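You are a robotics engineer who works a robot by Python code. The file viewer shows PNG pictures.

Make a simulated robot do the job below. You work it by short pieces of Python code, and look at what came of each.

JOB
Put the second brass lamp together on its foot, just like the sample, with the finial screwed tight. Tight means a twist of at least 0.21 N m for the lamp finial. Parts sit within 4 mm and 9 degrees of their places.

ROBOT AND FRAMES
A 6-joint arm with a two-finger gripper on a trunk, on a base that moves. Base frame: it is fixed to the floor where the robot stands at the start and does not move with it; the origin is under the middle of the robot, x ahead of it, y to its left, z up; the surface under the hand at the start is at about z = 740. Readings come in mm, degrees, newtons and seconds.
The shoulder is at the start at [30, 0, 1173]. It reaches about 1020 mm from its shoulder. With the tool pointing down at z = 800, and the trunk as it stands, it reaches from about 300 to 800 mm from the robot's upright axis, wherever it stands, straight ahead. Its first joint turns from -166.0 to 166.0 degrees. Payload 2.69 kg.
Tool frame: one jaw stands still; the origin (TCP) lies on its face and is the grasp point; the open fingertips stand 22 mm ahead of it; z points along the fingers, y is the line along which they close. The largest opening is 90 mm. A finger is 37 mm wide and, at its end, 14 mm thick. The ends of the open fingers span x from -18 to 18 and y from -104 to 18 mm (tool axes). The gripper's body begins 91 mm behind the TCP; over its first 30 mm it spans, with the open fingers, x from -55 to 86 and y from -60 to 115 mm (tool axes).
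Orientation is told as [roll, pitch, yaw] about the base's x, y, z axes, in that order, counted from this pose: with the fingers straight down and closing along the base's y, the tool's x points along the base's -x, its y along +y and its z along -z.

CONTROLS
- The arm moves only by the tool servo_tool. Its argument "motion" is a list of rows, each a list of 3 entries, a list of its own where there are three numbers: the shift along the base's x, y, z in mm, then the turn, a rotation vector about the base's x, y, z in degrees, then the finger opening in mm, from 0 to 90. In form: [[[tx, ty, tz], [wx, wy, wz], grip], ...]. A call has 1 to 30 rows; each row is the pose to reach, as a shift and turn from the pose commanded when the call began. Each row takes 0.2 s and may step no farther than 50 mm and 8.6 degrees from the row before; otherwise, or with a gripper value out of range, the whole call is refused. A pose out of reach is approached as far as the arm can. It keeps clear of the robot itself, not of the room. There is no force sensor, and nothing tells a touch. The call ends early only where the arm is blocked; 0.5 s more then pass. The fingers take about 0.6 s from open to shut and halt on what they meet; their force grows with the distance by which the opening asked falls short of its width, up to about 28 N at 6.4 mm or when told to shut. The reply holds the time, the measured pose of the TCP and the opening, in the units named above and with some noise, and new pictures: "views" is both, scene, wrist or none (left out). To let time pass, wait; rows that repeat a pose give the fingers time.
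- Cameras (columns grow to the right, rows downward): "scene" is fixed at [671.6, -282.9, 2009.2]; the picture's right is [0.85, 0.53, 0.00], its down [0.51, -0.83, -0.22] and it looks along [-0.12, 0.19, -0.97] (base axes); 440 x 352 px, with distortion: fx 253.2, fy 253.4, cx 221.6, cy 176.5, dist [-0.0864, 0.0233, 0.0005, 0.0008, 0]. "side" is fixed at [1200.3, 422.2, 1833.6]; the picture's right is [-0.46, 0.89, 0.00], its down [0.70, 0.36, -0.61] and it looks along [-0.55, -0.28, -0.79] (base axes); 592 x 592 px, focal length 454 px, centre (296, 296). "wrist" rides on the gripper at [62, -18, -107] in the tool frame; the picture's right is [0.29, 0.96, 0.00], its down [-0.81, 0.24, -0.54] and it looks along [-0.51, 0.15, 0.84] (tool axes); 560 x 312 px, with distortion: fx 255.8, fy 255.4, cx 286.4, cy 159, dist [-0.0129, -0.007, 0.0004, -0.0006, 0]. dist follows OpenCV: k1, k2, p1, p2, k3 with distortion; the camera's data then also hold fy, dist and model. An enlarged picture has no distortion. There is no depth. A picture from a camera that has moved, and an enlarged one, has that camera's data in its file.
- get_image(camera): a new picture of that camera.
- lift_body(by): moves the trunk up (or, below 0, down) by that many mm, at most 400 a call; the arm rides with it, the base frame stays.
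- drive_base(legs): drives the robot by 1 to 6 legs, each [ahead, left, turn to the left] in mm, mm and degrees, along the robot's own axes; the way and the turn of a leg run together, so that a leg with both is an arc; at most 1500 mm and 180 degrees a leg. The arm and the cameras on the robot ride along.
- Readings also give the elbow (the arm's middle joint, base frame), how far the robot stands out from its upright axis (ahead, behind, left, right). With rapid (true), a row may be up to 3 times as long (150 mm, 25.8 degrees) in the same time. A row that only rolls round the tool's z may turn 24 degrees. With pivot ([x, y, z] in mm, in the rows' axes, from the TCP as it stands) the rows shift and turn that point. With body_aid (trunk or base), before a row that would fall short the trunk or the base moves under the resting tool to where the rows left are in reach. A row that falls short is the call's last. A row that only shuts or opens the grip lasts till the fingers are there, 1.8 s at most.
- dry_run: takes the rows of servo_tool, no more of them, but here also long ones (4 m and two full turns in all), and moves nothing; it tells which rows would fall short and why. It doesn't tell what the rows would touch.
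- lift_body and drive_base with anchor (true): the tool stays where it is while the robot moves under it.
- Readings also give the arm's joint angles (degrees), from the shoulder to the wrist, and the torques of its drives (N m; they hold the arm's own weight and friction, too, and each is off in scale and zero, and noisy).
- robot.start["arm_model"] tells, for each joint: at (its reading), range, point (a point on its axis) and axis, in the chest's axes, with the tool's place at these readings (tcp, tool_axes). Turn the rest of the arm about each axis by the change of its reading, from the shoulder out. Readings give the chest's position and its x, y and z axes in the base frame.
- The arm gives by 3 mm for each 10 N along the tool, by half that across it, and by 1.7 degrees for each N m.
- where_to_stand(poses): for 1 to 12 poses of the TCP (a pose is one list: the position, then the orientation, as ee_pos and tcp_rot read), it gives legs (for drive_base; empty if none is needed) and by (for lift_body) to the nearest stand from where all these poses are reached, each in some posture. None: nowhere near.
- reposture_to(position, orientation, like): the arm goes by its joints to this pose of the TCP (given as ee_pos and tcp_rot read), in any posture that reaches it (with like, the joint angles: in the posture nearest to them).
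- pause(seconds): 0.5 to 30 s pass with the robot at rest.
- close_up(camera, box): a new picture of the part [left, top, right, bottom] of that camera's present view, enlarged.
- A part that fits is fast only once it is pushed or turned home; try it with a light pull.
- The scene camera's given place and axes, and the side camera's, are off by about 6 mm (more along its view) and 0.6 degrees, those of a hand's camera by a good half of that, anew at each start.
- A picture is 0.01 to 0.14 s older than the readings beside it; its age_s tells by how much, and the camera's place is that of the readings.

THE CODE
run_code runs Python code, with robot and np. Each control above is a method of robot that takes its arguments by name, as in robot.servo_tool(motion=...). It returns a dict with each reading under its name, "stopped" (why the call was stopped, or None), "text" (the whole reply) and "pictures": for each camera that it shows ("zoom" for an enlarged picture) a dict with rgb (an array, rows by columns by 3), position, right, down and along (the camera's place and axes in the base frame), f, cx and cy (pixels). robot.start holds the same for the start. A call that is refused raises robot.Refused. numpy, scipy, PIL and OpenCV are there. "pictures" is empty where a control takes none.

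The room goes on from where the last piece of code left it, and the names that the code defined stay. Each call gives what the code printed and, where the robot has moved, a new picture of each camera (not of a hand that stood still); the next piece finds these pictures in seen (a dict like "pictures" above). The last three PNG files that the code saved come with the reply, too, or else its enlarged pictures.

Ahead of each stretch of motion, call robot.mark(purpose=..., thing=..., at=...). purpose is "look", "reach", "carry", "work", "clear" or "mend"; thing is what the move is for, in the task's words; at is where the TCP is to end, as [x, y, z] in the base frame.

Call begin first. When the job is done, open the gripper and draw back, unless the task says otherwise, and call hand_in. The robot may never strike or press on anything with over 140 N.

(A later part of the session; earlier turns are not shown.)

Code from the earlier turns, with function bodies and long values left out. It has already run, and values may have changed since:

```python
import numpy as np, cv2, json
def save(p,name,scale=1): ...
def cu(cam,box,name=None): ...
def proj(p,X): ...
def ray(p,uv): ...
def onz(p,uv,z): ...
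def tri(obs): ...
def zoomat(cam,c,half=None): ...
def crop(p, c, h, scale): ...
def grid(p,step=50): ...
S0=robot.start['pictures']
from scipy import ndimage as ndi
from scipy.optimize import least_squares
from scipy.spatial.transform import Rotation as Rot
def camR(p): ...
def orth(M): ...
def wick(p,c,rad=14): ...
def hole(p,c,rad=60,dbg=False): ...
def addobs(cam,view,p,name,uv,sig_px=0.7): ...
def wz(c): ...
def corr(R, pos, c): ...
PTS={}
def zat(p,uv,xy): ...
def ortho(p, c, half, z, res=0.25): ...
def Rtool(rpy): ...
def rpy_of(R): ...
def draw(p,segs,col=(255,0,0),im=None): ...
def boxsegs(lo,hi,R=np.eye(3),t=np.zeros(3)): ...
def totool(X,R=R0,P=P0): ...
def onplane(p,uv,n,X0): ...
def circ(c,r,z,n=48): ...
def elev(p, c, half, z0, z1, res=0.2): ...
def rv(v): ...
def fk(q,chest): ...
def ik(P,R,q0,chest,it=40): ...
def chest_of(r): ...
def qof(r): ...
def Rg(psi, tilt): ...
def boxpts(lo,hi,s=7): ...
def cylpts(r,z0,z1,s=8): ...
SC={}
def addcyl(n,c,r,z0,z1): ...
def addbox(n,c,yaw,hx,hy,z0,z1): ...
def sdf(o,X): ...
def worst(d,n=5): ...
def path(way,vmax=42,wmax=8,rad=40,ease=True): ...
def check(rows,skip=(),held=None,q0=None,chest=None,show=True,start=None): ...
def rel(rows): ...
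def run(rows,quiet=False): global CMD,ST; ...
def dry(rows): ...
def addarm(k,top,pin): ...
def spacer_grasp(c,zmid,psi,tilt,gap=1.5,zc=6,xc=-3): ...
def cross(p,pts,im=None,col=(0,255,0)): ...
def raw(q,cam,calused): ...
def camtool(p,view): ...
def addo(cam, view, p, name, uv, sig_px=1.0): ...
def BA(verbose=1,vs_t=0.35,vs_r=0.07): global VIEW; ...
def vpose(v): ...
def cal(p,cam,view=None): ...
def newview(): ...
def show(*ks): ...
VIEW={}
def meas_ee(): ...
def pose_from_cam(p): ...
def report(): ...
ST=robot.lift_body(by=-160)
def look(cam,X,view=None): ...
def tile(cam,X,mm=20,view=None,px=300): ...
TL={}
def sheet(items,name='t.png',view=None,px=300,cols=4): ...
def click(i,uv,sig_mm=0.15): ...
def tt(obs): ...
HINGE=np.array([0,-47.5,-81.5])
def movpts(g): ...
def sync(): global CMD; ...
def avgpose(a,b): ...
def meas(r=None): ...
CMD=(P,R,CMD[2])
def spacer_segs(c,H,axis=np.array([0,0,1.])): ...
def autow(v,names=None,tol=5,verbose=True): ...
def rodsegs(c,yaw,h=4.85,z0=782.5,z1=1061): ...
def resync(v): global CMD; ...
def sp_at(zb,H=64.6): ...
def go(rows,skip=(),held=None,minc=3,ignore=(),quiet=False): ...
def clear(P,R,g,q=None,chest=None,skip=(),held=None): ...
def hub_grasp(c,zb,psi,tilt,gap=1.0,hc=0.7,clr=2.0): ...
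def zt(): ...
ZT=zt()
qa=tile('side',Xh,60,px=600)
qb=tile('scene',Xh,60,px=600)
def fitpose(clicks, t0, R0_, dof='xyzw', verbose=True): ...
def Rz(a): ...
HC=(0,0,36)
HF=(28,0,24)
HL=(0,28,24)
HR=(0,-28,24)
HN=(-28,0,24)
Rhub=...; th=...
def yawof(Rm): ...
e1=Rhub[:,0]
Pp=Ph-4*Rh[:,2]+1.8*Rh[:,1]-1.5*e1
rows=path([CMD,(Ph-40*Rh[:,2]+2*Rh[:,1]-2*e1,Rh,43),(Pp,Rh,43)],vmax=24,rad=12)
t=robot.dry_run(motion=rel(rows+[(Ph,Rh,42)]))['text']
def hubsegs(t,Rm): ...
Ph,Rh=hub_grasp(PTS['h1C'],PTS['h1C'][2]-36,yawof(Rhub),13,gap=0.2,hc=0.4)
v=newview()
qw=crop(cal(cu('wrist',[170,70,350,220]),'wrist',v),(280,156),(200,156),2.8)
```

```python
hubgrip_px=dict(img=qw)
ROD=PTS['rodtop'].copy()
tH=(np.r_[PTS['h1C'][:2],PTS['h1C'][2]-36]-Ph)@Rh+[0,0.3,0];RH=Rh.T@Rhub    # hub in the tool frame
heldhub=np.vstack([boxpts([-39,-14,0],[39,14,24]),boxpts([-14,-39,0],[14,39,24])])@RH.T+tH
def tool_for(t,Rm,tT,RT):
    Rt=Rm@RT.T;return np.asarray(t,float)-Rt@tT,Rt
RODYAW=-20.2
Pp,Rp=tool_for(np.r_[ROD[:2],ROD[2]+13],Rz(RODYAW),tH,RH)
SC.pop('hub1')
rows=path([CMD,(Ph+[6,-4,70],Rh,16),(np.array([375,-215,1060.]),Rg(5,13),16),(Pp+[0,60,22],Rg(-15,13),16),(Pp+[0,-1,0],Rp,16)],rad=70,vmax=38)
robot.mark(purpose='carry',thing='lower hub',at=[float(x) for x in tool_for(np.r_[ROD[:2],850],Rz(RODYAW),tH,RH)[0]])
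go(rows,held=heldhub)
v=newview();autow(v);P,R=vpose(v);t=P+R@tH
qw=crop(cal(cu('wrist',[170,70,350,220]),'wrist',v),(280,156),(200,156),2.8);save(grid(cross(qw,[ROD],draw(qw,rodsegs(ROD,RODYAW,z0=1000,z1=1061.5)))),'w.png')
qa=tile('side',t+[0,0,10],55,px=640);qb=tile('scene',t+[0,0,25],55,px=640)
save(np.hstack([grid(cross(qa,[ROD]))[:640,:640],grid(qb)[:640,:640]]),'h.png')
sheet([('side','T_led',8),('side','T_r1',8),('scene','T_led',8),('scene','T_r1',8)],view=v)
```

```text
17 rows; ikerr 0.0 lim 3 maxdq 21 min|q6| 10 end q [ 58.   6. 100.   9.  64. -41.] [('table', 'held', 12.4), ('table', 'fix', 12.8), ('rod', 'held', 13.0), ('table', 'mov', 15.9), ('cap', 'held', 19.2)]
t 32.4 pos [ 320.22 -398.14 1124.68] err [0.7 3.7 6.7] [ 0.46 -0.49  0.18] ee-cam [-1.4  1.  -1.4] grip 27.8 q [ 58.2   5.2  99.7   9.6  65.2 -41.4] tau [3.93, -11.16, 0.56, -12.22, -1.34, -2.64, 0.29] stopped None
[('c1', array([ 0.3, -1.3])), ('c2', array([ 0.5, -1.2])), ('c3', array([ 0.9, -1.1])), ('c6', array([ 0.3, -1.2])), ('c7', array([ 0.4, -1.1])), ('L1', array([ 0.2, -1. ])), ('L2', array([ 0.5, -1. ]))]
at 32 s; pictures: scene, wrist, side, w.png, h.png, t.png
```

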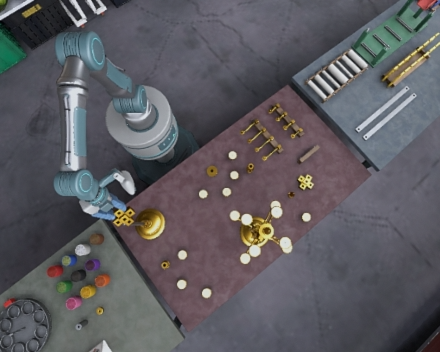

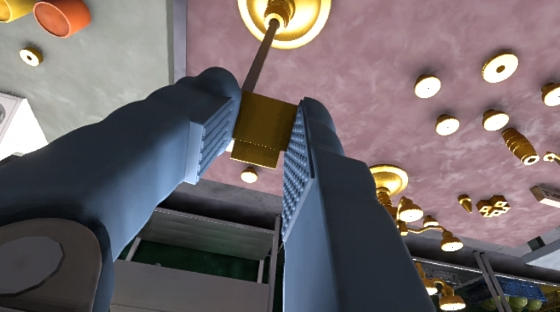

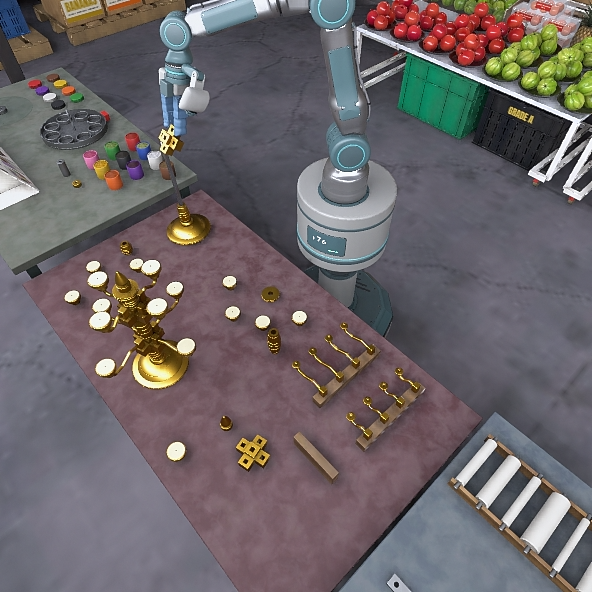

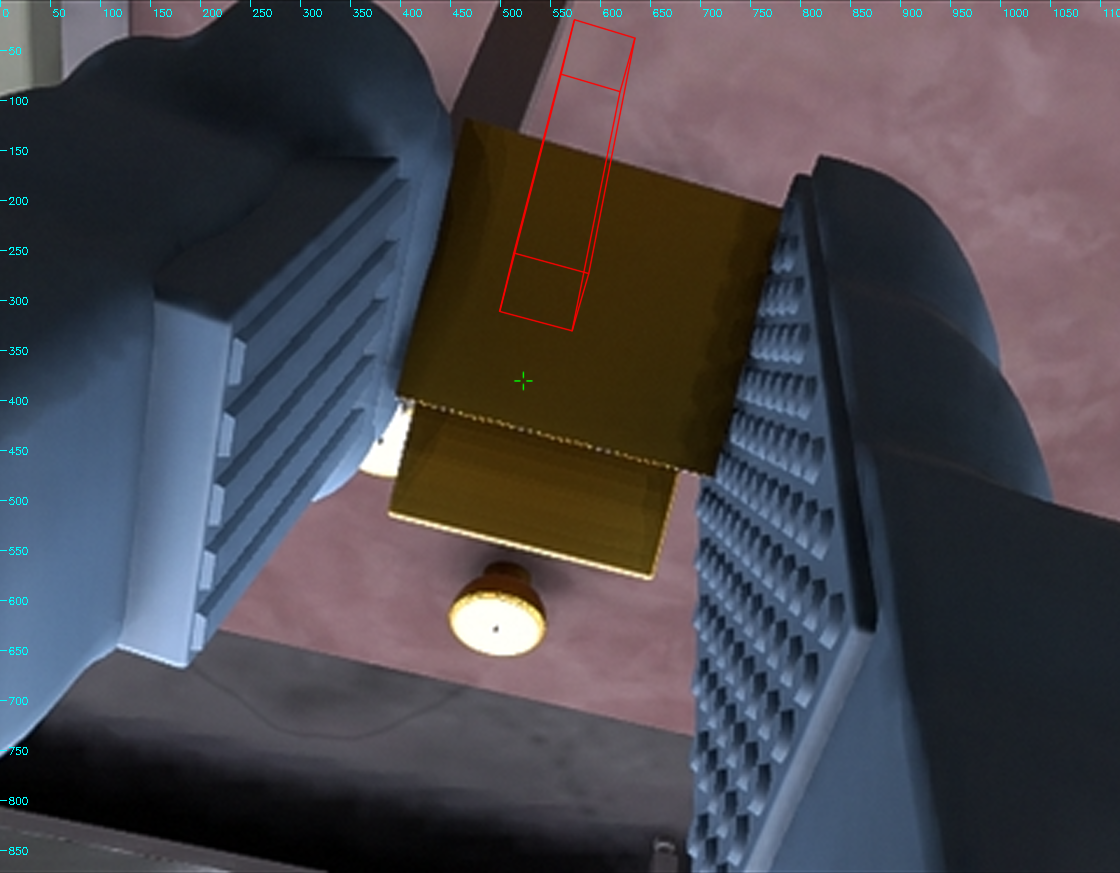

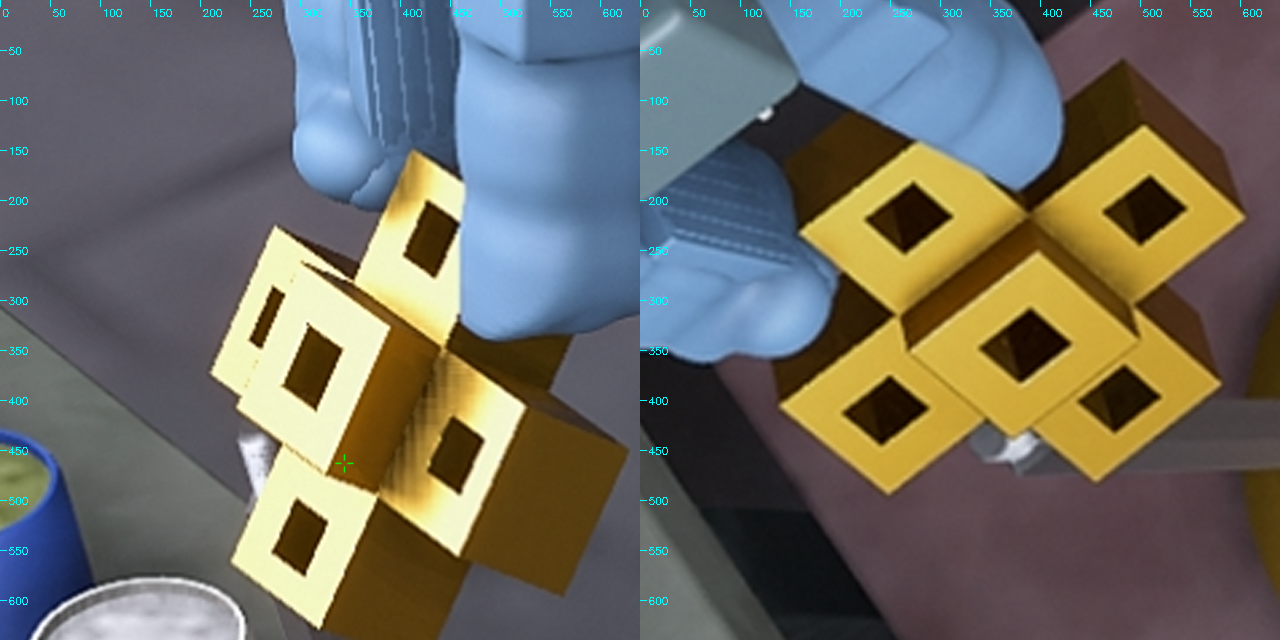

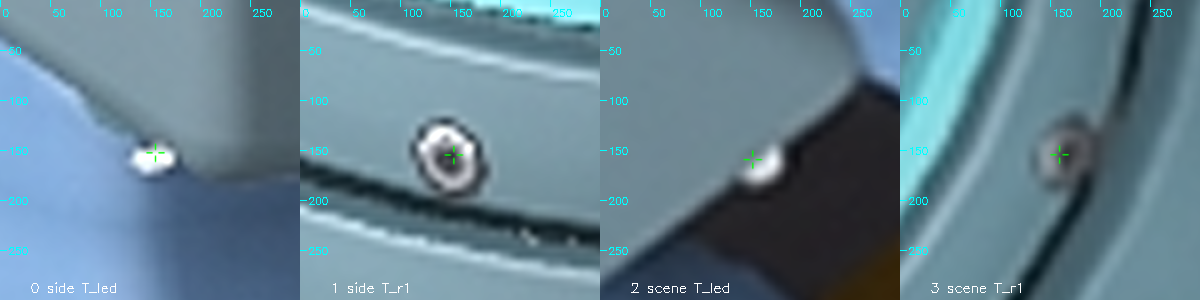

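```python
for i,uv in {0:(153,159),1:(149,158),2:(160,163),3:(165,152)}.items(): click(i,uv,0.18 if i<2 else 0.25)
BA(0);P,R=vpose(v);qa=cal(qa,'side');qb=cal(qb,'scene')
t2,R2=fitpose([(qa,HC,(313,366)),(qb,HC,(385,345)),(qa,HF,(300,537)),(qb,HF,(479,398)),(qa,HL,(456,455)),(qb,HL,(505,210)),(qb,HN,(268,217)),(qb,HR,(245,411))],t,rv(Rz(-20)[:,1]*0.7)@Rz(-20),'xyzuvw')
t2b,R2b=fitpose([(qa,HC,(313,366)),(qb,HC,(385,345)),(qa,HF,(300,537)),(qb,HF,(245,411)),(qa,HL,(456,455)),(qb,HL,(479,398)),(qb,HN,(505,210)),(qb,HR,(268,217))],t,rv(Rz(-20)[:,1]*0.7)@Rz(-20),'xyzuvw')
X_,r_=tri([(qa,(251,436)),(qb,(345,445))]);print('rod tip',X_,r_,X_-ROD)
print('tip in hub',(X_-t2)@R2)
fa=tile('side',np.r_[ROD[:2],770],95,px=640);fb=tile('scene',np.r_[ROD[:2],770],95,px=640)
fs=[circ(ROD,73,746),circ(ROD,13,850)]
save(np.hstack([grid(draw(fa,fs))[:640,:640],grid(draw(fb,fs))[:640,:640]]),'h.png')
save(np.hstack([draw(qa,hubsegs(t2,R2))[:640,:640],draw(qb,hubsegs(t2,R2))[:640,:640]]),'t.png')
```

```text
fit [ 331.   -415.34 1076.87] [-18.68  46.55   1.08] res [0.16 0.09 0.04 0.11 0.11 0.13 0.03 0.19]
fit [ 331.46 -407.56 1068.56] [-106.07   29.17  -37.49] res [ 4.92  4.15 19.23 10.13 28.02  9.82  9.15  7.06]
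rod tip [ 352.46 -445.86 1080.01] [0.3 0.3] [  1.12 -18.47   0.99]
tip in hub [ 18.43 -21.59  24.43]
at 32 s; pictures: h.png, t.png
```

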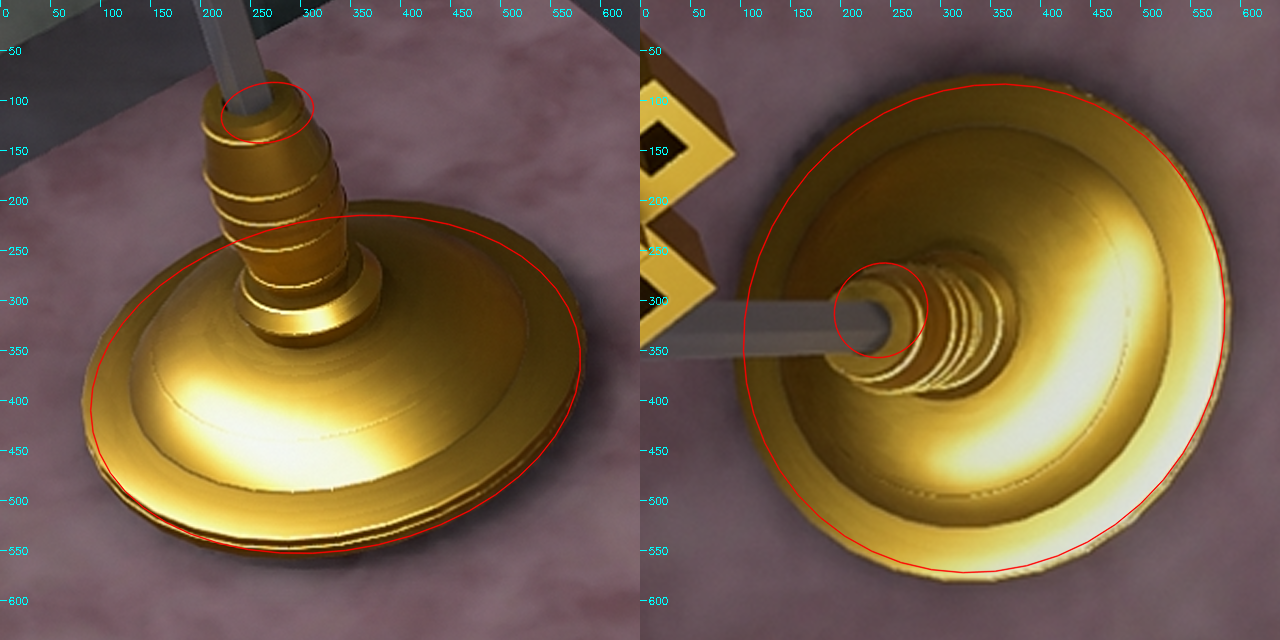

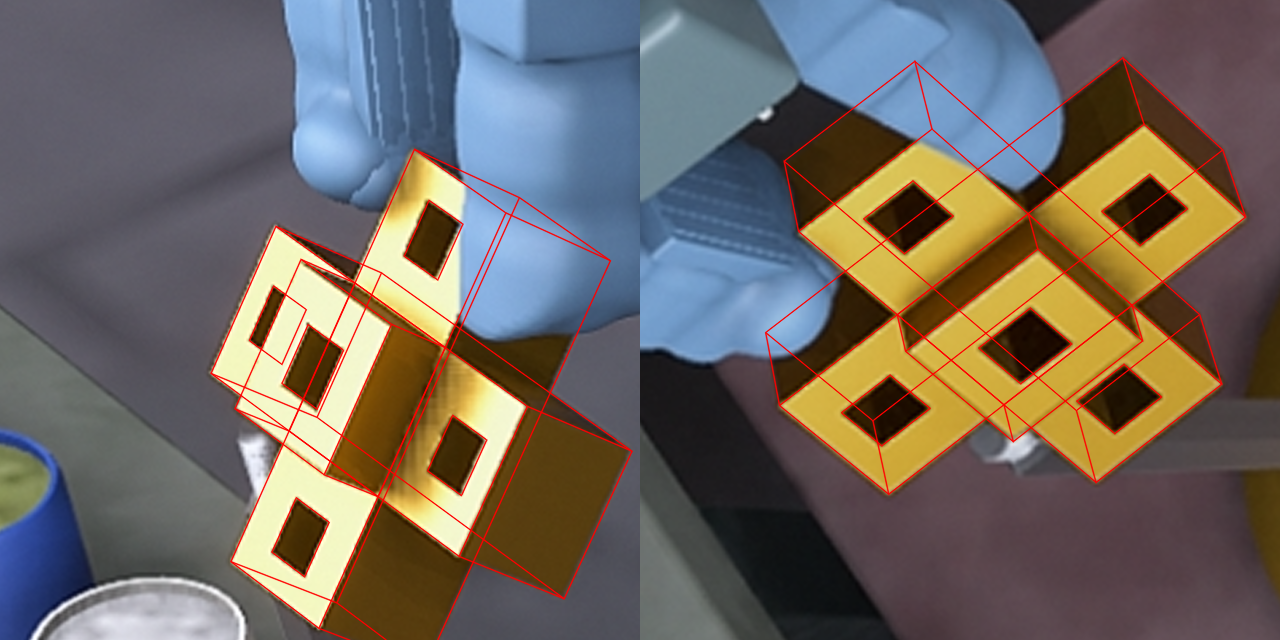

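```python
P,R=vpose(v);tH2=(t2-P)@R;RH2=R.T@R2
A_=RH2@RH.T;b_=tH2-A_@tH
piv=np.linalg.solve((np.eye(3)-A_)[np.ix_([0,2],[0,2])],b_[[0,2]]);print('pivot in tool x,z',piv,'in hub',(np.array([piv[0],-14,piv[1]])-tH)@RH)
for m in[(-14,20,0),(-14,20,24),(-39,14,0),(-39,14,24)]: print(m,RH@m+tH,RH2@m+tH2)
Pc,Rc=CMD[:2]
steps=[(0,2,1),(0,5,2.5),(0,9,4),(0,13,5.5),(0,16.5,7),(0,19.5,8),(0,22,8.5),(0,24,9),(-1,26,11),(-4,32,20),(-8,42,36),(-10,52,50),(-10,56,54)]
robot.mark(purpose='mend',thing='lower hub',at=[float(x) for x in Pc+steps[-1]])
go([(Pc+s,Rc,16) for s in steps])
v=newview();autow(v);P,R=vpose(v)
qw=crop(cal(cu('wrist',[170,70,350,220]),'wrist',v),(280,156),(200,156),2.8);save(grid(draw(qw,hubsegs(P+R@tH2,R@RH2))),'w.png')
sheet([('side','rodtop',15),('scene','rodtop',15),('side',P+R@tH2+[0,0,15],55),('scene',P+R@tH2+[0,0,15],55)],view=v)
```

```text
pivot in tool x,z [-0.74 10.65] in hub [-35.85  -0.1   15.78]
(-14, 20, 0) [-18.49   6.1   30.95] [ 2.01  6.41 37.45]
(-14, 20, 24) [-23.89   6.1    7.56] [-18.75   6.53  25.42]
(-39, 14, 0) [ 5.87  0.1  25.33] [14.49  0.2  15.84]
(-39, 14, 24) [0.47 0.1  1.94] [-6.28  0.32  3.81]
13 rows; ikerr 0.0 lim 44 maxdq 2 min|q6| 64 end q [ 55.  -2. 100.   8.  71. -37.] [('rod', 'fix', 26.8), ('rod', 'mov', 33.3), ('rod', 'palm', 132.5), ('rod', 'cam', 147.6), ('rod', 'mount', 161.7)]
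t 35.3 pos [ 310.71 -347.19 1171.85] err [ 1.1 -1.3 -0.2] [ 0.15  0.31 -0.06] ee-cam [ 0.1 -1.1 -1.2] grip 27.8 q [ 55.   -2.3 100.7   7.6  71.1 -36.5] tau [-0.22, -14.99, 0.67, -13.9, 0.25, -0.69, 0.14] stopped None
[('c1', array([0.3, 0.2])), ('c2', array([0.4, 0.1])), ('c3', array([ 0.5, -0. ])), ('c4', array([ 0.5, -0. ])), ('c6', array([0.8, 0.5])), ('L2', array([0.7, 0.1]))]
at 35 s; pictures: scene, wrist, side, w.png, t.png
```

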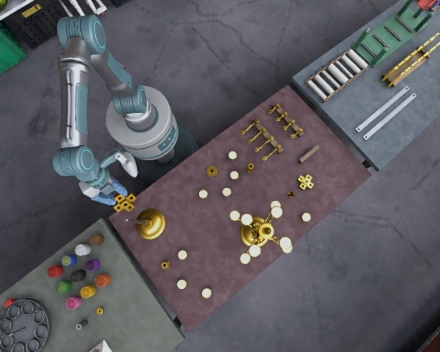

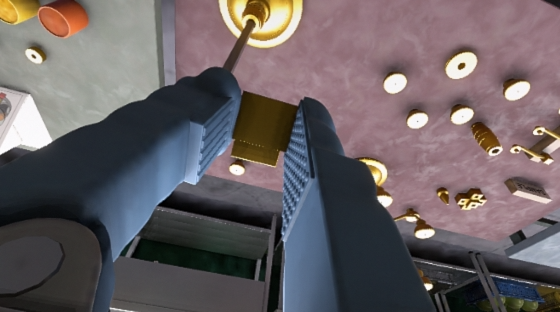

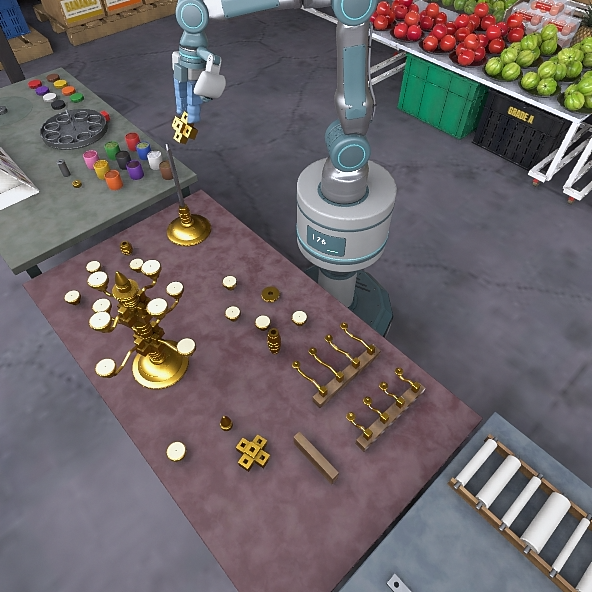

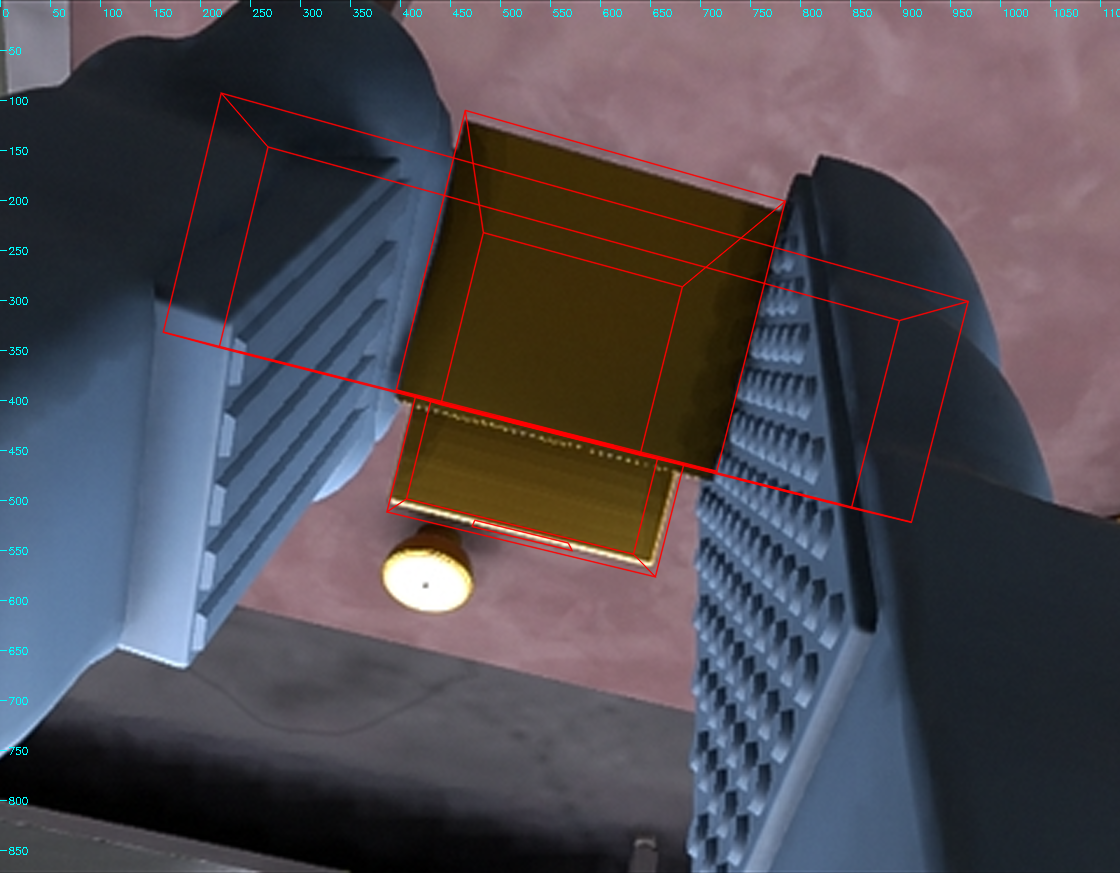

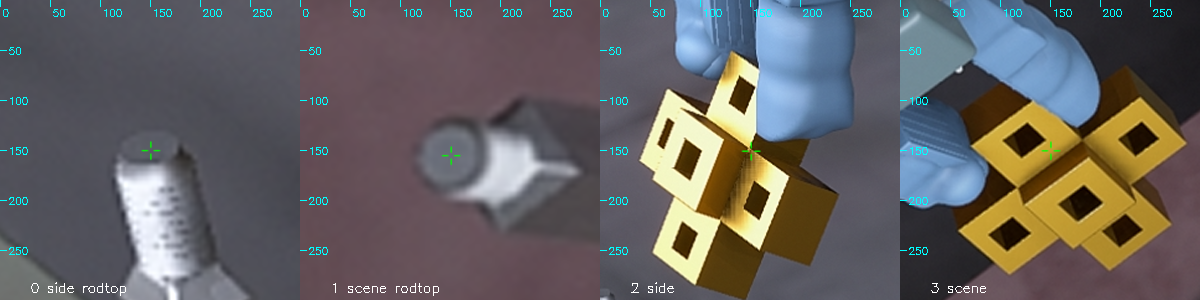

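```python
BA(0);P,R=vpose(v)
qa=cal(TL[2][2],'side');qb=cal(TL[3][2],'scene');qw=cal(qw,'wrist',v)
t3,R3=fitpose([(qa,HC,(86,159)),(qb,HC,(181,203)),(qa,HF,(84,240)),(qb,HF,(224,231)),(qa,HL,(158,202)),(qb,HL,(240,138)),(qb,HN,(123,140)),(qb,HR,(109,234))],P+R@tH2,R@RH2,'xyzuvw')
resync(v)
tH3=(t3-P)@R;RH3=R.T@R3
pivT=np.array([-0.74,-14,10.65]);pivH=(pivT-tH3)@RH3;print(pivH)
heldhub=np.vstack([boxpts([-39,-14,0],[39,14,24]),boxpts([-14,-39,0],[14,39,24])])@RH3.T+tH3
Rd=Rg(-20,13);E=Rz(-20);cdown=np.array([470,-290,ZT]);edge=cdown+E@[39,0,0]
L=np.hypot(39-pivH[0],pivH[2]);a_end=np.degrees(np.arctan2(pivH[2],39-pivH[0]));a0=a_end+Rot.from_matrix(R3).as_euler('ZYX',degrees=True)[1]
def pv(a): return edge+E@[-L*np.cos(np.radians(a)),0,L*np.sin(np.radians(a))]-Rd@pivT
print(L,a0,a_end,pv(a0),pv(a_end))
rows=path([CMD,(np.array([400,-285,1080.]),Rd,16),(pv(a0)+[0,0,70],Rd,16),(pv(a0)+[0,0,9],Rd,16)],vmax=36,rad=60)
rows+=[(pv(a0)+[0,0,4],Rd,16)]+[(pv(a),Rd,16) for a in np.linspace(a0,a_end+3,9)]
robot.mark(purpose='mend',thing='lower hub',at=[float(x) for x in pv(a_end)])
go(rows,held=heldhub,ignore=[('table','held')])
v=newview();autow(v)
qa=tile('side',cdown+[0,0,20],60,px=600);qb=tile('scene',cdown+[0,0,20],60,px=600)
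save(np.hstack([grid(draw(qa,hubsegs(cdown,E))),grid(draw(qb,hubsegs(cdown,E)))]),'t.png')
```

```text
fit [ 318.87 -365.98 1122.81] [-20.43  50.11  -0.89] res [0.52 0.09 0.26 0.39 0.46 0.54 0.54 0.45]
[-36.47  -0.12  16.06]
77.15786614957119 62.11966844590544 12.009972452521188 [ 474.6  -276.78  818.1 ] [ 437.59 -263.31  765.95]
24 rows; ikerr 0.0 lim 23 maxdq 5 min|q6| 10 end q [ 34.  33. 124.  18.  10. -32.] [('table', 'held', -48.2), ('table', 'fix', 4.6), ('table', 'mov', 7.7), ('rod', 'held', 33.0), ('c1', 'held', 64.2)]
t 40.6 pos [ 439.73 -263.29  772.1 ] err [1.3 0.3 2.2] [ 0.1  -0.45  0.33] ee-cam [-2.4  0.8  0.4] grip 27.8 q [ 34.5  32.2 125.3  21.2  10.  -35.2] tau [0.98, -21.93, 0.47, -6.67, 0.05, -0.91, 0.09] stopped None
[('c1', array([0.5, 0.3])), ('c2', array([0.9, 0.6]))]
at 41 s; pictures: scene, wrist, side, t.png
```

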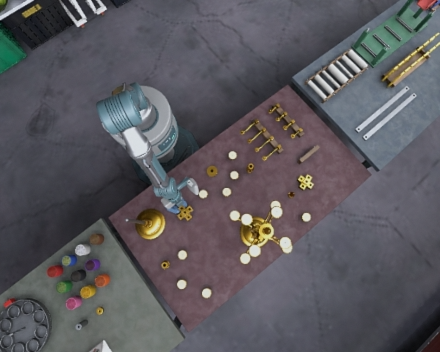

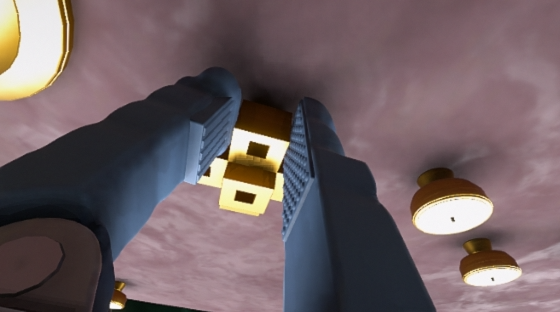

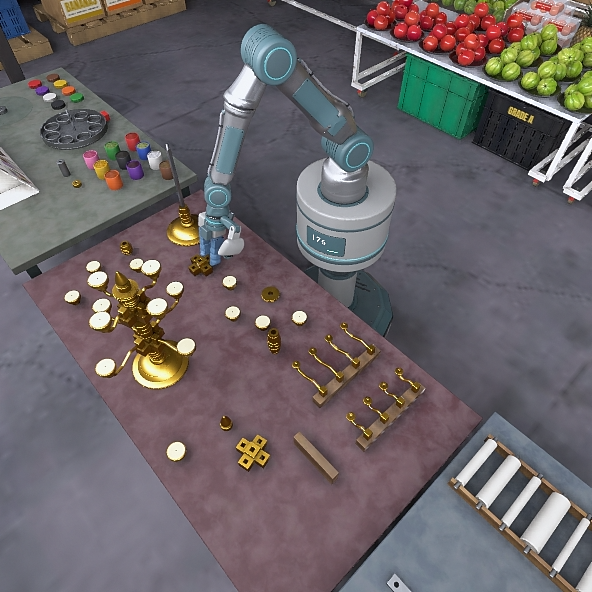

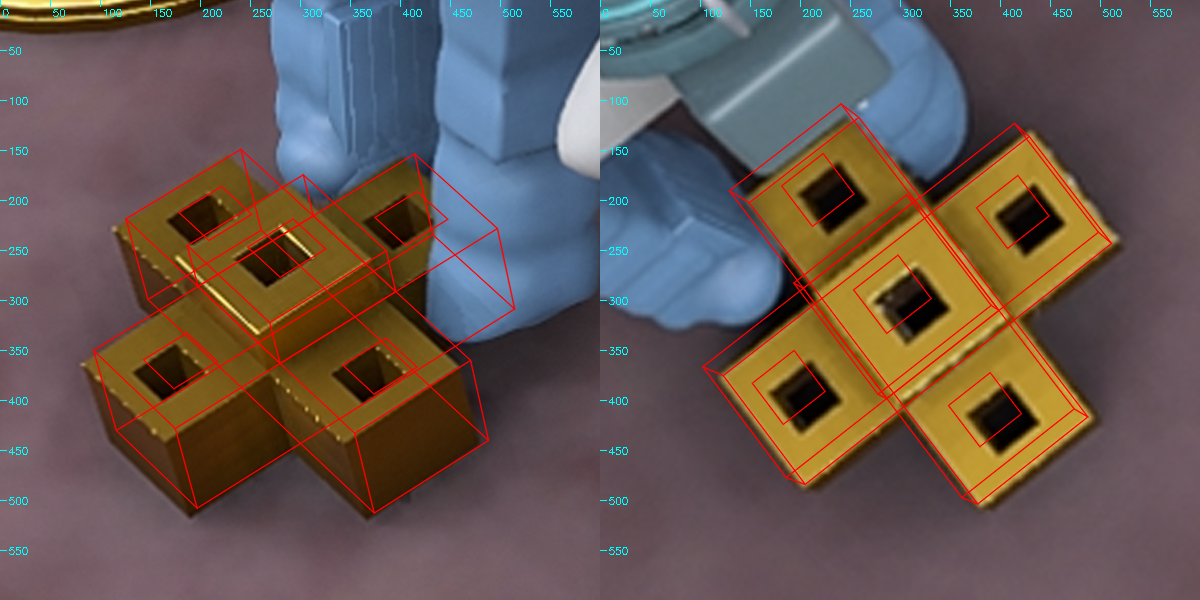

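```python
Pc,Rc=CMD[:2];Pd=Pc-[0,0,4.3]
run([(Pc-[0,0,2.5],Rc,16),(Pd,Rc,16),(Pd,Rc,42)],quiet=True);GHELD=0
chub=cdown+E@[2,-0.7,0]
addbox('hub1.a',chub,-20,39,14,ZT,ZT+24);addbox('hub1.b',chub,-20,14,39,ZT,ZT+24);addbox('hub1.c',chub,-20,14,14,ZT,ZT+36)
def hub78(c,yaw,gap=1.0,htip=0.8):
    return np.asarray(c)+Rz(yaw)@[0,39+gap,htip+22],Rg(yaw,0)
Pg,Rv_=hub78(chub,-20,3.5)
rows=path([CMD,(Pd+E@[-6,3,36],Rg(-20,9),58),(Pg+[0,0,42]-E@[8,0,0],Rg(-20,1),90),(Pg+[0,0,22],Rv_,90)],vmax=22,rad=14)
go(rows,ignore=[('hub1.a','fix'),('table','fix'),('hub1.b','fix')],minc=1.5)
v=newview();autow(v)
qa=tile('side',cdown+[0,0,20],60,px=600);qb=tile('scene',cdown+[0,0,20],60,px=600)
save(np.hstack([grid(qa),grid(qb)]),'t.png')
qw=crop(cal(cu('wrist',[90,50,330,230]),'wrist',v),(280,156),(220,156),2.5);save(grid(qw),'w.png')
```

```text
8 rows; ikerr 0.0 lim 22 maxdq 6 min|q6| 9 end q [ 29.  38. 109.   0.  34.  -9.] [('hub1.a', 'fix', 1.2), ('hub1.b', 'fix', 3.5), ('hub1.c', 'fix', 5.0), ('hub1.b', 'mov', 5.9), ('table', 'fix', 6.4)]
t 43.8 pos [ 486.5  -251.04  785.6 ] err [0.3 0.4 1.1] [-0.06 -0.26 -0.25] ee-cam [ 1.1  1.6 -1. ] grip 89.9 q [ 28.7  36.8 109.5   0.   33.2  -8.6] tau [0.52, -23.41, 0.24, -6.65, -0.13, -0.19, 0.15] stopped None
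[('c1', array([-0.5,  1.2])), ('c2', array([-0.7,  1.1]))]
at 44 s; pictures: scene, wrist, side, t.png, w.png
```

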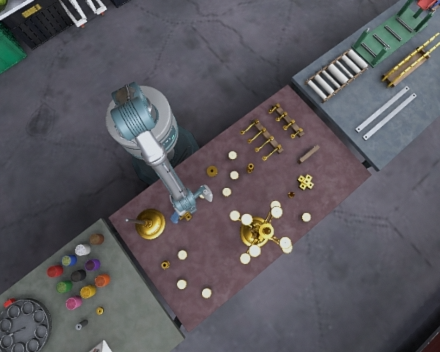

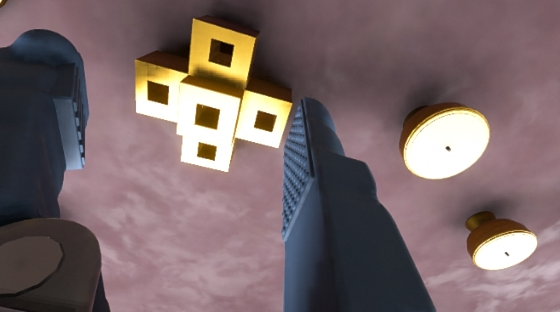

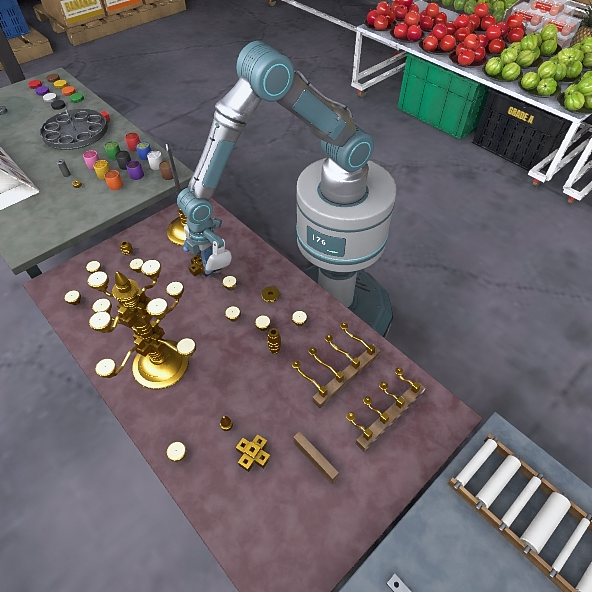

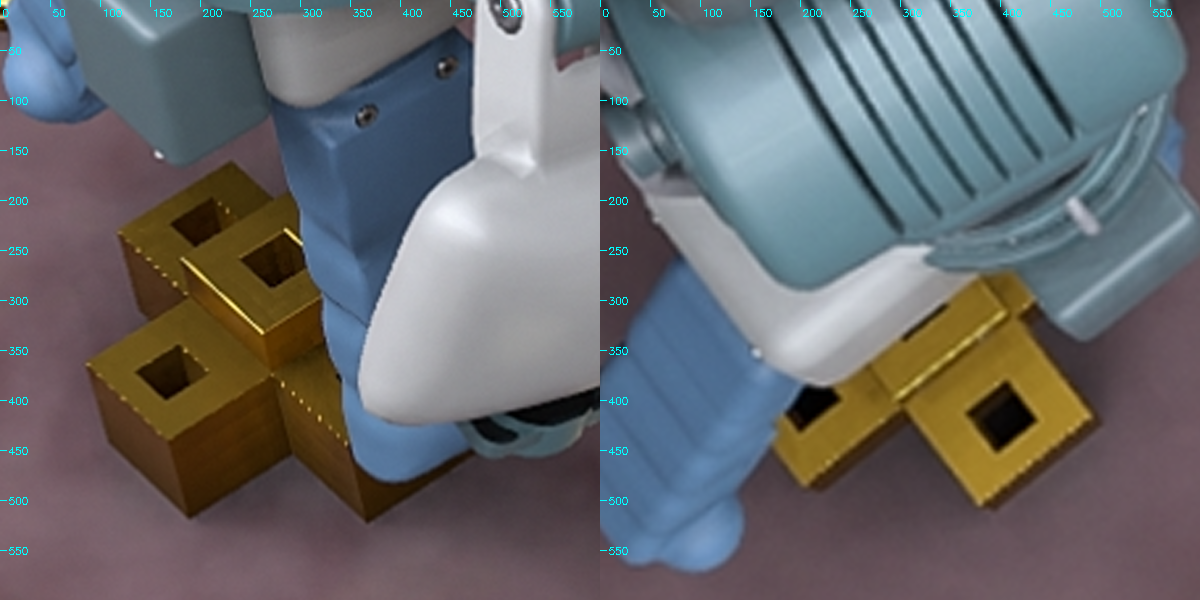

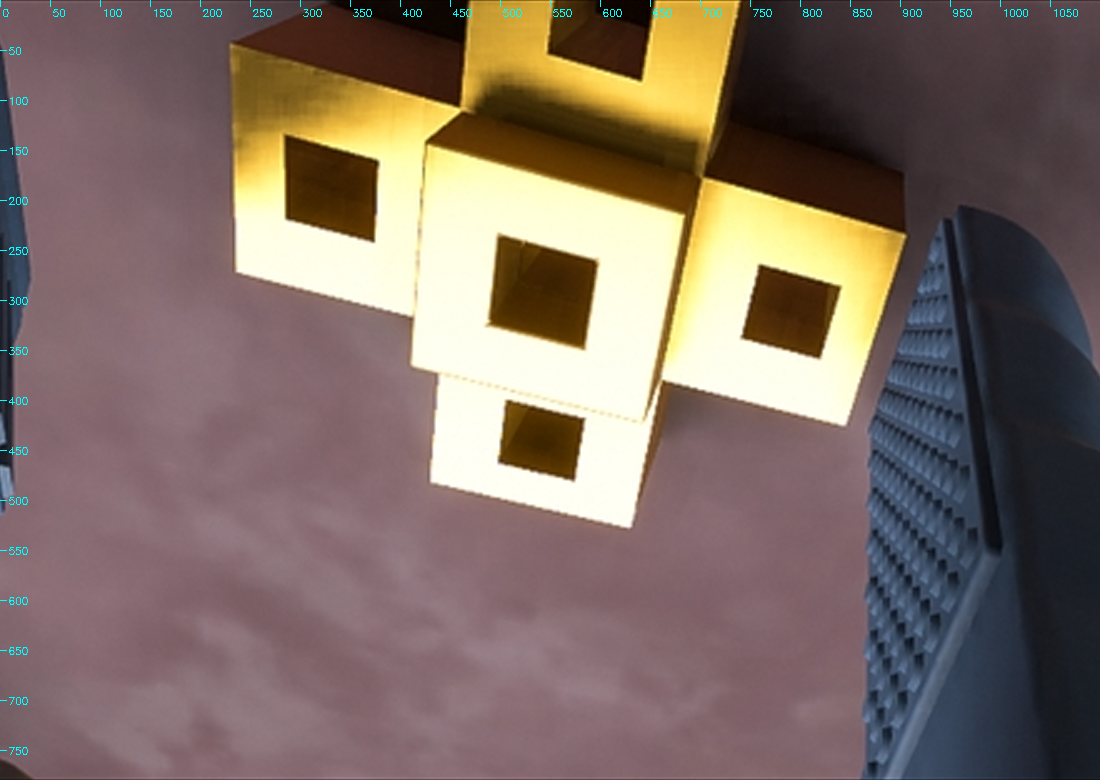

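```python
lib3=r'''
def samples(segs,step=1.0,trim=0.8):
    M=[];T=[]
    for s in segs:
        s=np.asarray(s,float)
        for a,b in zip(s[:-1],s[1:]):
            Ln=np.linalg.norm(b-a);tr=trim if Ln>4*trim and len(s)<12 else 0
            n=max(1,int((Ln-2*tr)/step))
            for u in (np.arange(n)+0.5)/n*(Ln-2*tr)+tr: M.append(a+(b-a)*u/Ln);T.append((b-a)/Ln)
    return np.array(M),np.array(T)
def hidden(p,X,boxes,t,Rm):
    o=(p['position']-t)@Rm;d=o-X;hid=np.zeros(len(X),bool)
    for lo,hi in boxes:
        lo=np.array(lo)+0.15;hi=np.array(hi)-0.15
        with np.errstate(divide='ignore',invalid='ignore'):
            a=(lo-X)/d;b=(hi-X)/d
        t0=np.minimum(a,b).max(1);t1=np.maximum(a,b).min(1);hid|=(t1>np.maximum(t0,0))&(t0<1)
    return hid
def fingerhide(p,X,v,g):
    P,R=vpose(v);Xt=(X-P)@R
    h=hidden(p,Xt,[([-19,-0.5,-92],[19,17,22.5]),([-19,0,-92],[19,28,-36]),([-25,-69,-200],[25,27,-88]),([-44,-20,-128],[-20,14,-85]),([-56,79,-150],[46,117,-86]),([-46,-46,-300],[46,46,-122])] if p['f']>0 else [],P,R) if np.linalg.norm(p['position']-P)>300 else hidden(p,Xt,[([-19,0,-92],[19,17,22.5]),([-19,0,-92],[19,28,-36])],P,R)
    a=np.arcsin((g+9.5-47.5)/90)-np.arcsin(19.6/90);Rj=R@rv([a,0,0]);tj=P+R@HINGE-Rj@HINGE
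    return h|hidden(p,(X-tj)@Rj,[([-19,-78,-88],[19,-56,17]),([-15,-60,-27],[15,-52,0])],tj,Rj)
def edgefit(pics,segs,t,Rm,dof='xyzw',boxes=(),v=None,g=None,rngs=(2.0,1.0,0.5,0.4),step=0.8,name=None,thr=10,verbose=True,mask=None,prior=None):
    M,T=samples(segs,step);idx=['xyzuvw'.index(c) for c in dof];t=np.array(t,float);t0,R0_=t.copy(),Rm.copy()
    G=[]
    for p in pics:
        a=np.asarray(p['rgb']).astype(float);G.append(cv2.GaussianBlur(a,(0,0),1.0))
    for rg in rngs:
        ob=[]
        for p,g_ in zip(pics,G):
            X=M@Rm.T+t;ok=~hidden(p,M,boxes,t,Rm)
            if v is not None: ok&=~fingerhide(p,X,v,g if g is not None else ST['gripper_width'])
            if mask is not None: ok&=mask(p,X)
            uv=proj(p,X);tg=proj(p,X+0.1*T@Rm.T)-uv;ln=np.linalg.norm(tg,axis=1)
            sc=p['f']/((X-p['position'])@p['along']);ok&=ln>0.025*sc
            tg/=ln[:,None]+1e-12;n=np.c_[-tg[:,1],tg[:,0]]
            h,w=g_.shape[:2];m=rg*sc+3;ok&=(uv[:,0]>m)&(uv[:,0]<w-m)&(uv[:,1]>m)&(uv[:,1]<h-m)
            if not ok.any(): ob.append(None);continue
            s=np.linspace(-1,1,41);off=(rg*sc[ok]+1.5)[:,None]*s
            pts=uv[ok][:,None]+off[...,None]*n[ok][:,None]
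            I=np.stack([ndi.map_coordinates(g_[...,c],[pts[...,1],pts[...,0]],order=1) for c in range(3)],-1)
            gr=np.linalg.norm(np.gradient(I,axis=1),axis=2)/(off[:,1]-off[:,0])[:,None]*sc[ok][:,None]
            k=(gr*np.exp(-0.5*s**2)).argmax(1);i=np.arange(len(k));good=(k>1)&(k<39)&(gr[i,k]>thr)
            wv=np.clip(gr-0.7*gr[i,k][:,None],0,None)*(np.abs(np.arange(41)-k[:,None])<8)
            o=(wv*off).sum(1)/(wv.sum(1)+1e-9)
            ob.append((M[ok][good],(uv[ok]+o[:,None]*n[ok])[good],n[ok][good],sc[ok][good]))
        def ps(x):
            d=np.zeros(6);d[idx]=x;return t+d[:3],rv(d[3:]/50)@Rm
        def f(x):
            a,b=ps(x);r=[((proj(p,o[0]@b.T+a)-o[1])*o[2]).sum(1)/o[3] for p,o in zip(pics,ob) if o is not None and len(o[0])]
            pr=np.r_[a-t0,50*Rot.from_matrix(b@R0_.T).as_rotvec()]*(0.02 if prior is None else np.asarray(prior))
            return np.concatenate(r+[pr])
        s_=least_squares(f,np.zeros(len(idx)),loss='cauchy',f_scale=max(0.12,rg/5));t,Rm=ps(s_.x)
    r=s_.fun[:-6];cov=np.linalg.inv(s_.jac.T@s_.jac)*0.3**2
    if verbose: print('edgefit',t,Rot.from_matrix(Rm).as_euler('ZYX',degrees=True),'moved',t-t0,'n',[0 if o is None else len(o[0]) for o in ob],'med %.2f'%np.median(np.abs(r)),'sd',np.sqrt(np.diag(cov)).round(2))
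    if name:
        ims=[]
        for p,o in zip(pics,ob):
            im=np.ascontiguousarray(np.asarray(p['rgb']).astype(np.uint8)).copy()
            if o is not None and len(o[0]):
                uv=proj(p,o[0]@Rm.T+t);e=np.abs(((uv-o[1])*o[2]).sum(1)/o[3])
                for u,ee in zip(uv,e): cv2.circle(im,(int(u[0]*16),int(u[1]*16)),22,(0,255,0) if ee<0.3 else (255,0,0),-1,cv2.LINE_AA,4)
            ims.append(im)
        H=max(i.shape[0] for i in ims);ims=[np.pad(i,((0,H-i.shape[0]),(0,0),(0,0))) for i in ims]
        save(np.hstack(ims),name)
    return t,Rm
def sq(c,hx,hy=None):
    hy=hx if hy is None else hy
    return np.array([[-hx,-hy,0],[hx,-hy,0],[hx,hy,0],[-hx,hy,0],[-hx,-hy,0]],float)+c
HUBBOX=[([-14,-14,0],[14,14,36]),([-39,-14,0],[39,14,24]),([-14,-39,0],[14,39,24])]
HUBSEG=[sq(HC,5.5),sq(HC,14)]+[sq(m,5.2) for m in(HF,HL,HR,HN)]+[np.array([[14,14,24],[39,14,24],[39,-14,24],[14,-14,24]],float)@Rz(a).T for a in(0,90,180,270)]
def wristpic(X,mm,v,px=700):
    base=cal(S0['wrist'],'wrist',v);u=proj(base,X)[0];d=np.dot(X-base['position'],base['along']);h=mm*base['f']/d
    l,r_=max(0,int(u[0]-h)),min(560,int(u[0]+h));t_,b=max(0,int(u[1]-h)),min(312,int(u[1]+h))
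    p=cal(cu('wrist',[l,t_,r_,b]),'wrist',v);hw=min(280,int(156*(r_-l)/(b-t_))+8)
    return crop(p,(280,156),(hw,156),px/312)
'''
open('lib3.py','w').write(lib3);exec(lib3)
addo('side',v,qa,'T_led',(158,154),0.8);addo('side',v,qa,'T_s1',(366,115),0.8);addo('side',v,qa,'T_s2',(447,67),0.8)
BA(0);print(VIEW[v][3:])
qw=wristpic(chub+[0,0,28],48,v,640)
th,Rhub=edgefit([qw,cal(qa,'side')],HUBSEG,chub,E,'xyzw',HUBBOX,v,name='t.png')
t_,R_=edgefit([qw],HUBSEG,chub,E,'xyzuvw',HUBBOX,v)
```

```text
[-0.63  0.2  -0.31]
edgefit [ 473.7  -289.66  739.59] [-19.7   0.    0. ] moved [ 2.06  1.69 -0.1 ] n [690, 364] med 0.05 sd [0.02 0.02 0.04 0.03]
edgefit [ 473.73 -289.64  739.55] [-19.66  -0.02   0.08] moved [ 2.09  1.71 -0.13] n [691] med 0.04 sd [0.07 0.06 0.09 0.1  0.11 0.04]
at 44 s; pictures: t.png
```

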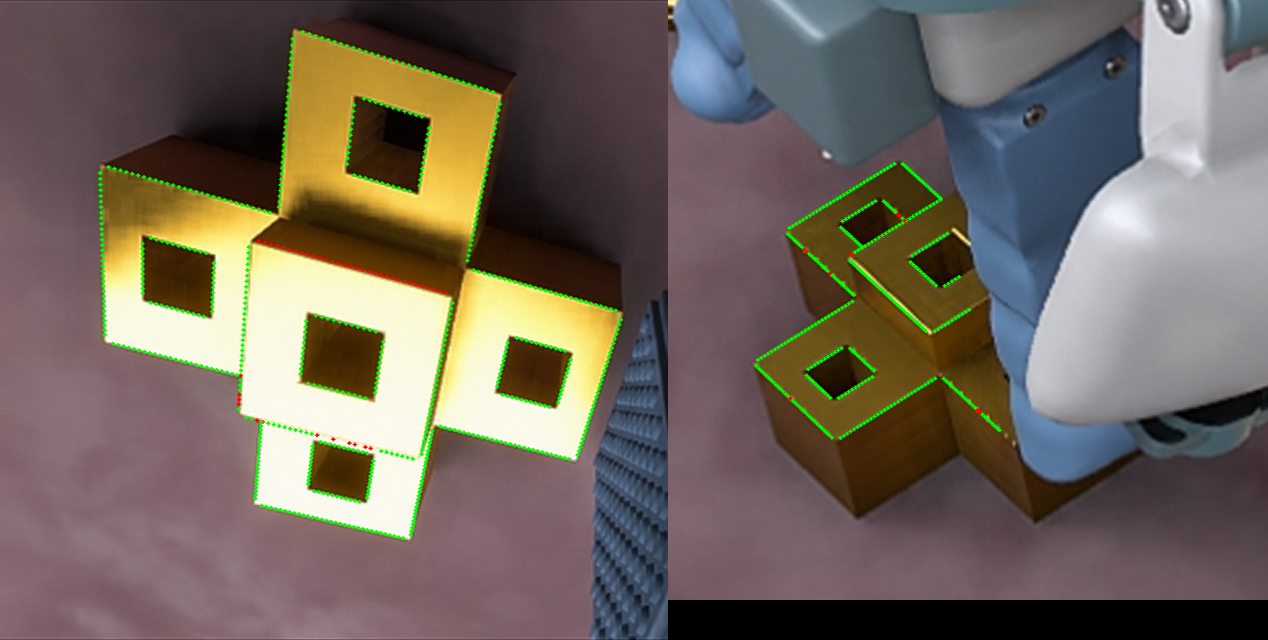

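```python
resync(v)
for k in('hub1.a','hub1.b','hub1.c'): SC.pop(k)
Pg,Rv_=hub78(th,yawof(Rhub),0.2,0.2);ey=Rv_[:,1]
print((CMD[0]-Pg)@Rv_)
robot.mark(purpose='mend',thing='lower hub',at=[float(x) for x in Pg])
go([(Pg+1.8*ey+[0,0,17],Rv_,90),(Pg+1.6*ey+[0,0,8],Rv_,90),(Pg+1*ey+[0,0,2],Rv_,88),(Pg,Rv_,84),(Pg,Rv_,77),(Pg,Rv_,64)],minc=-1)
GHELD=76
v=newview();P,R=vpose(v)
qw=wristpic(th+[0,0,28],50,v,640)
t_,R_=edgefit([qw],HUBSEG,th,Rhub,'xyzuvw',HUBBOX,v,name='t.png');tH=(t_-P)@R;RH=R.T@R_;print('in tool',tH,Rot.from_matrix(Rg(0,0)@RH).as_euler('ZYX',degrees=True))
sheet([('side',th+Rhub@[0,-39,24],25),('scene',th+Rhub@[0,-39,24],25),('wrist',th+Rhub@[0,-39,24],25)],'s.png',view=v,px=400,cols=3)
```

```text
[  1.38   2.41 -23.01]
6 rows; ikerr 0.0 lim 38 maxdq 1 min|q6| 32 end q [ 29.  40. 108.   0.  32. -10.] [('table', 'fix', 0.1), ('table', 'mov', 7.9), ('c1', 'fix', 43.2), ('foot', 'mov', 49.0), ('foot.dome', 'mov', 62.5)]
t 45.7 pos [ 486.26 -252.61  763.19] err [-0.7  0.1  1.4] [ 0.12 -0.    0.05] ee-cam [-0.3  0.1 -0.7] grip 78.8 q [ 29.   39.6 108.9   0.2  31.4  -9.5] tau [-0.18, -22.17, 0.83, -6.98, -0.05, -0.44, 0.22] stopped None
edgefit [ 473.09 -289.24  740.43] [-19.69  -0.01  -0.04] moved [-0.6   0.42  0.84] n [645] med 0.05 sd [0.09 0.06 0.1  0.11 0.12 0.05]
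in tool [ -0.07 -38.95  22.38] [-0.06 -0.08 -0.1 ]
at 46 s; pictures: scene, wrist, side, t.png, s.png
```

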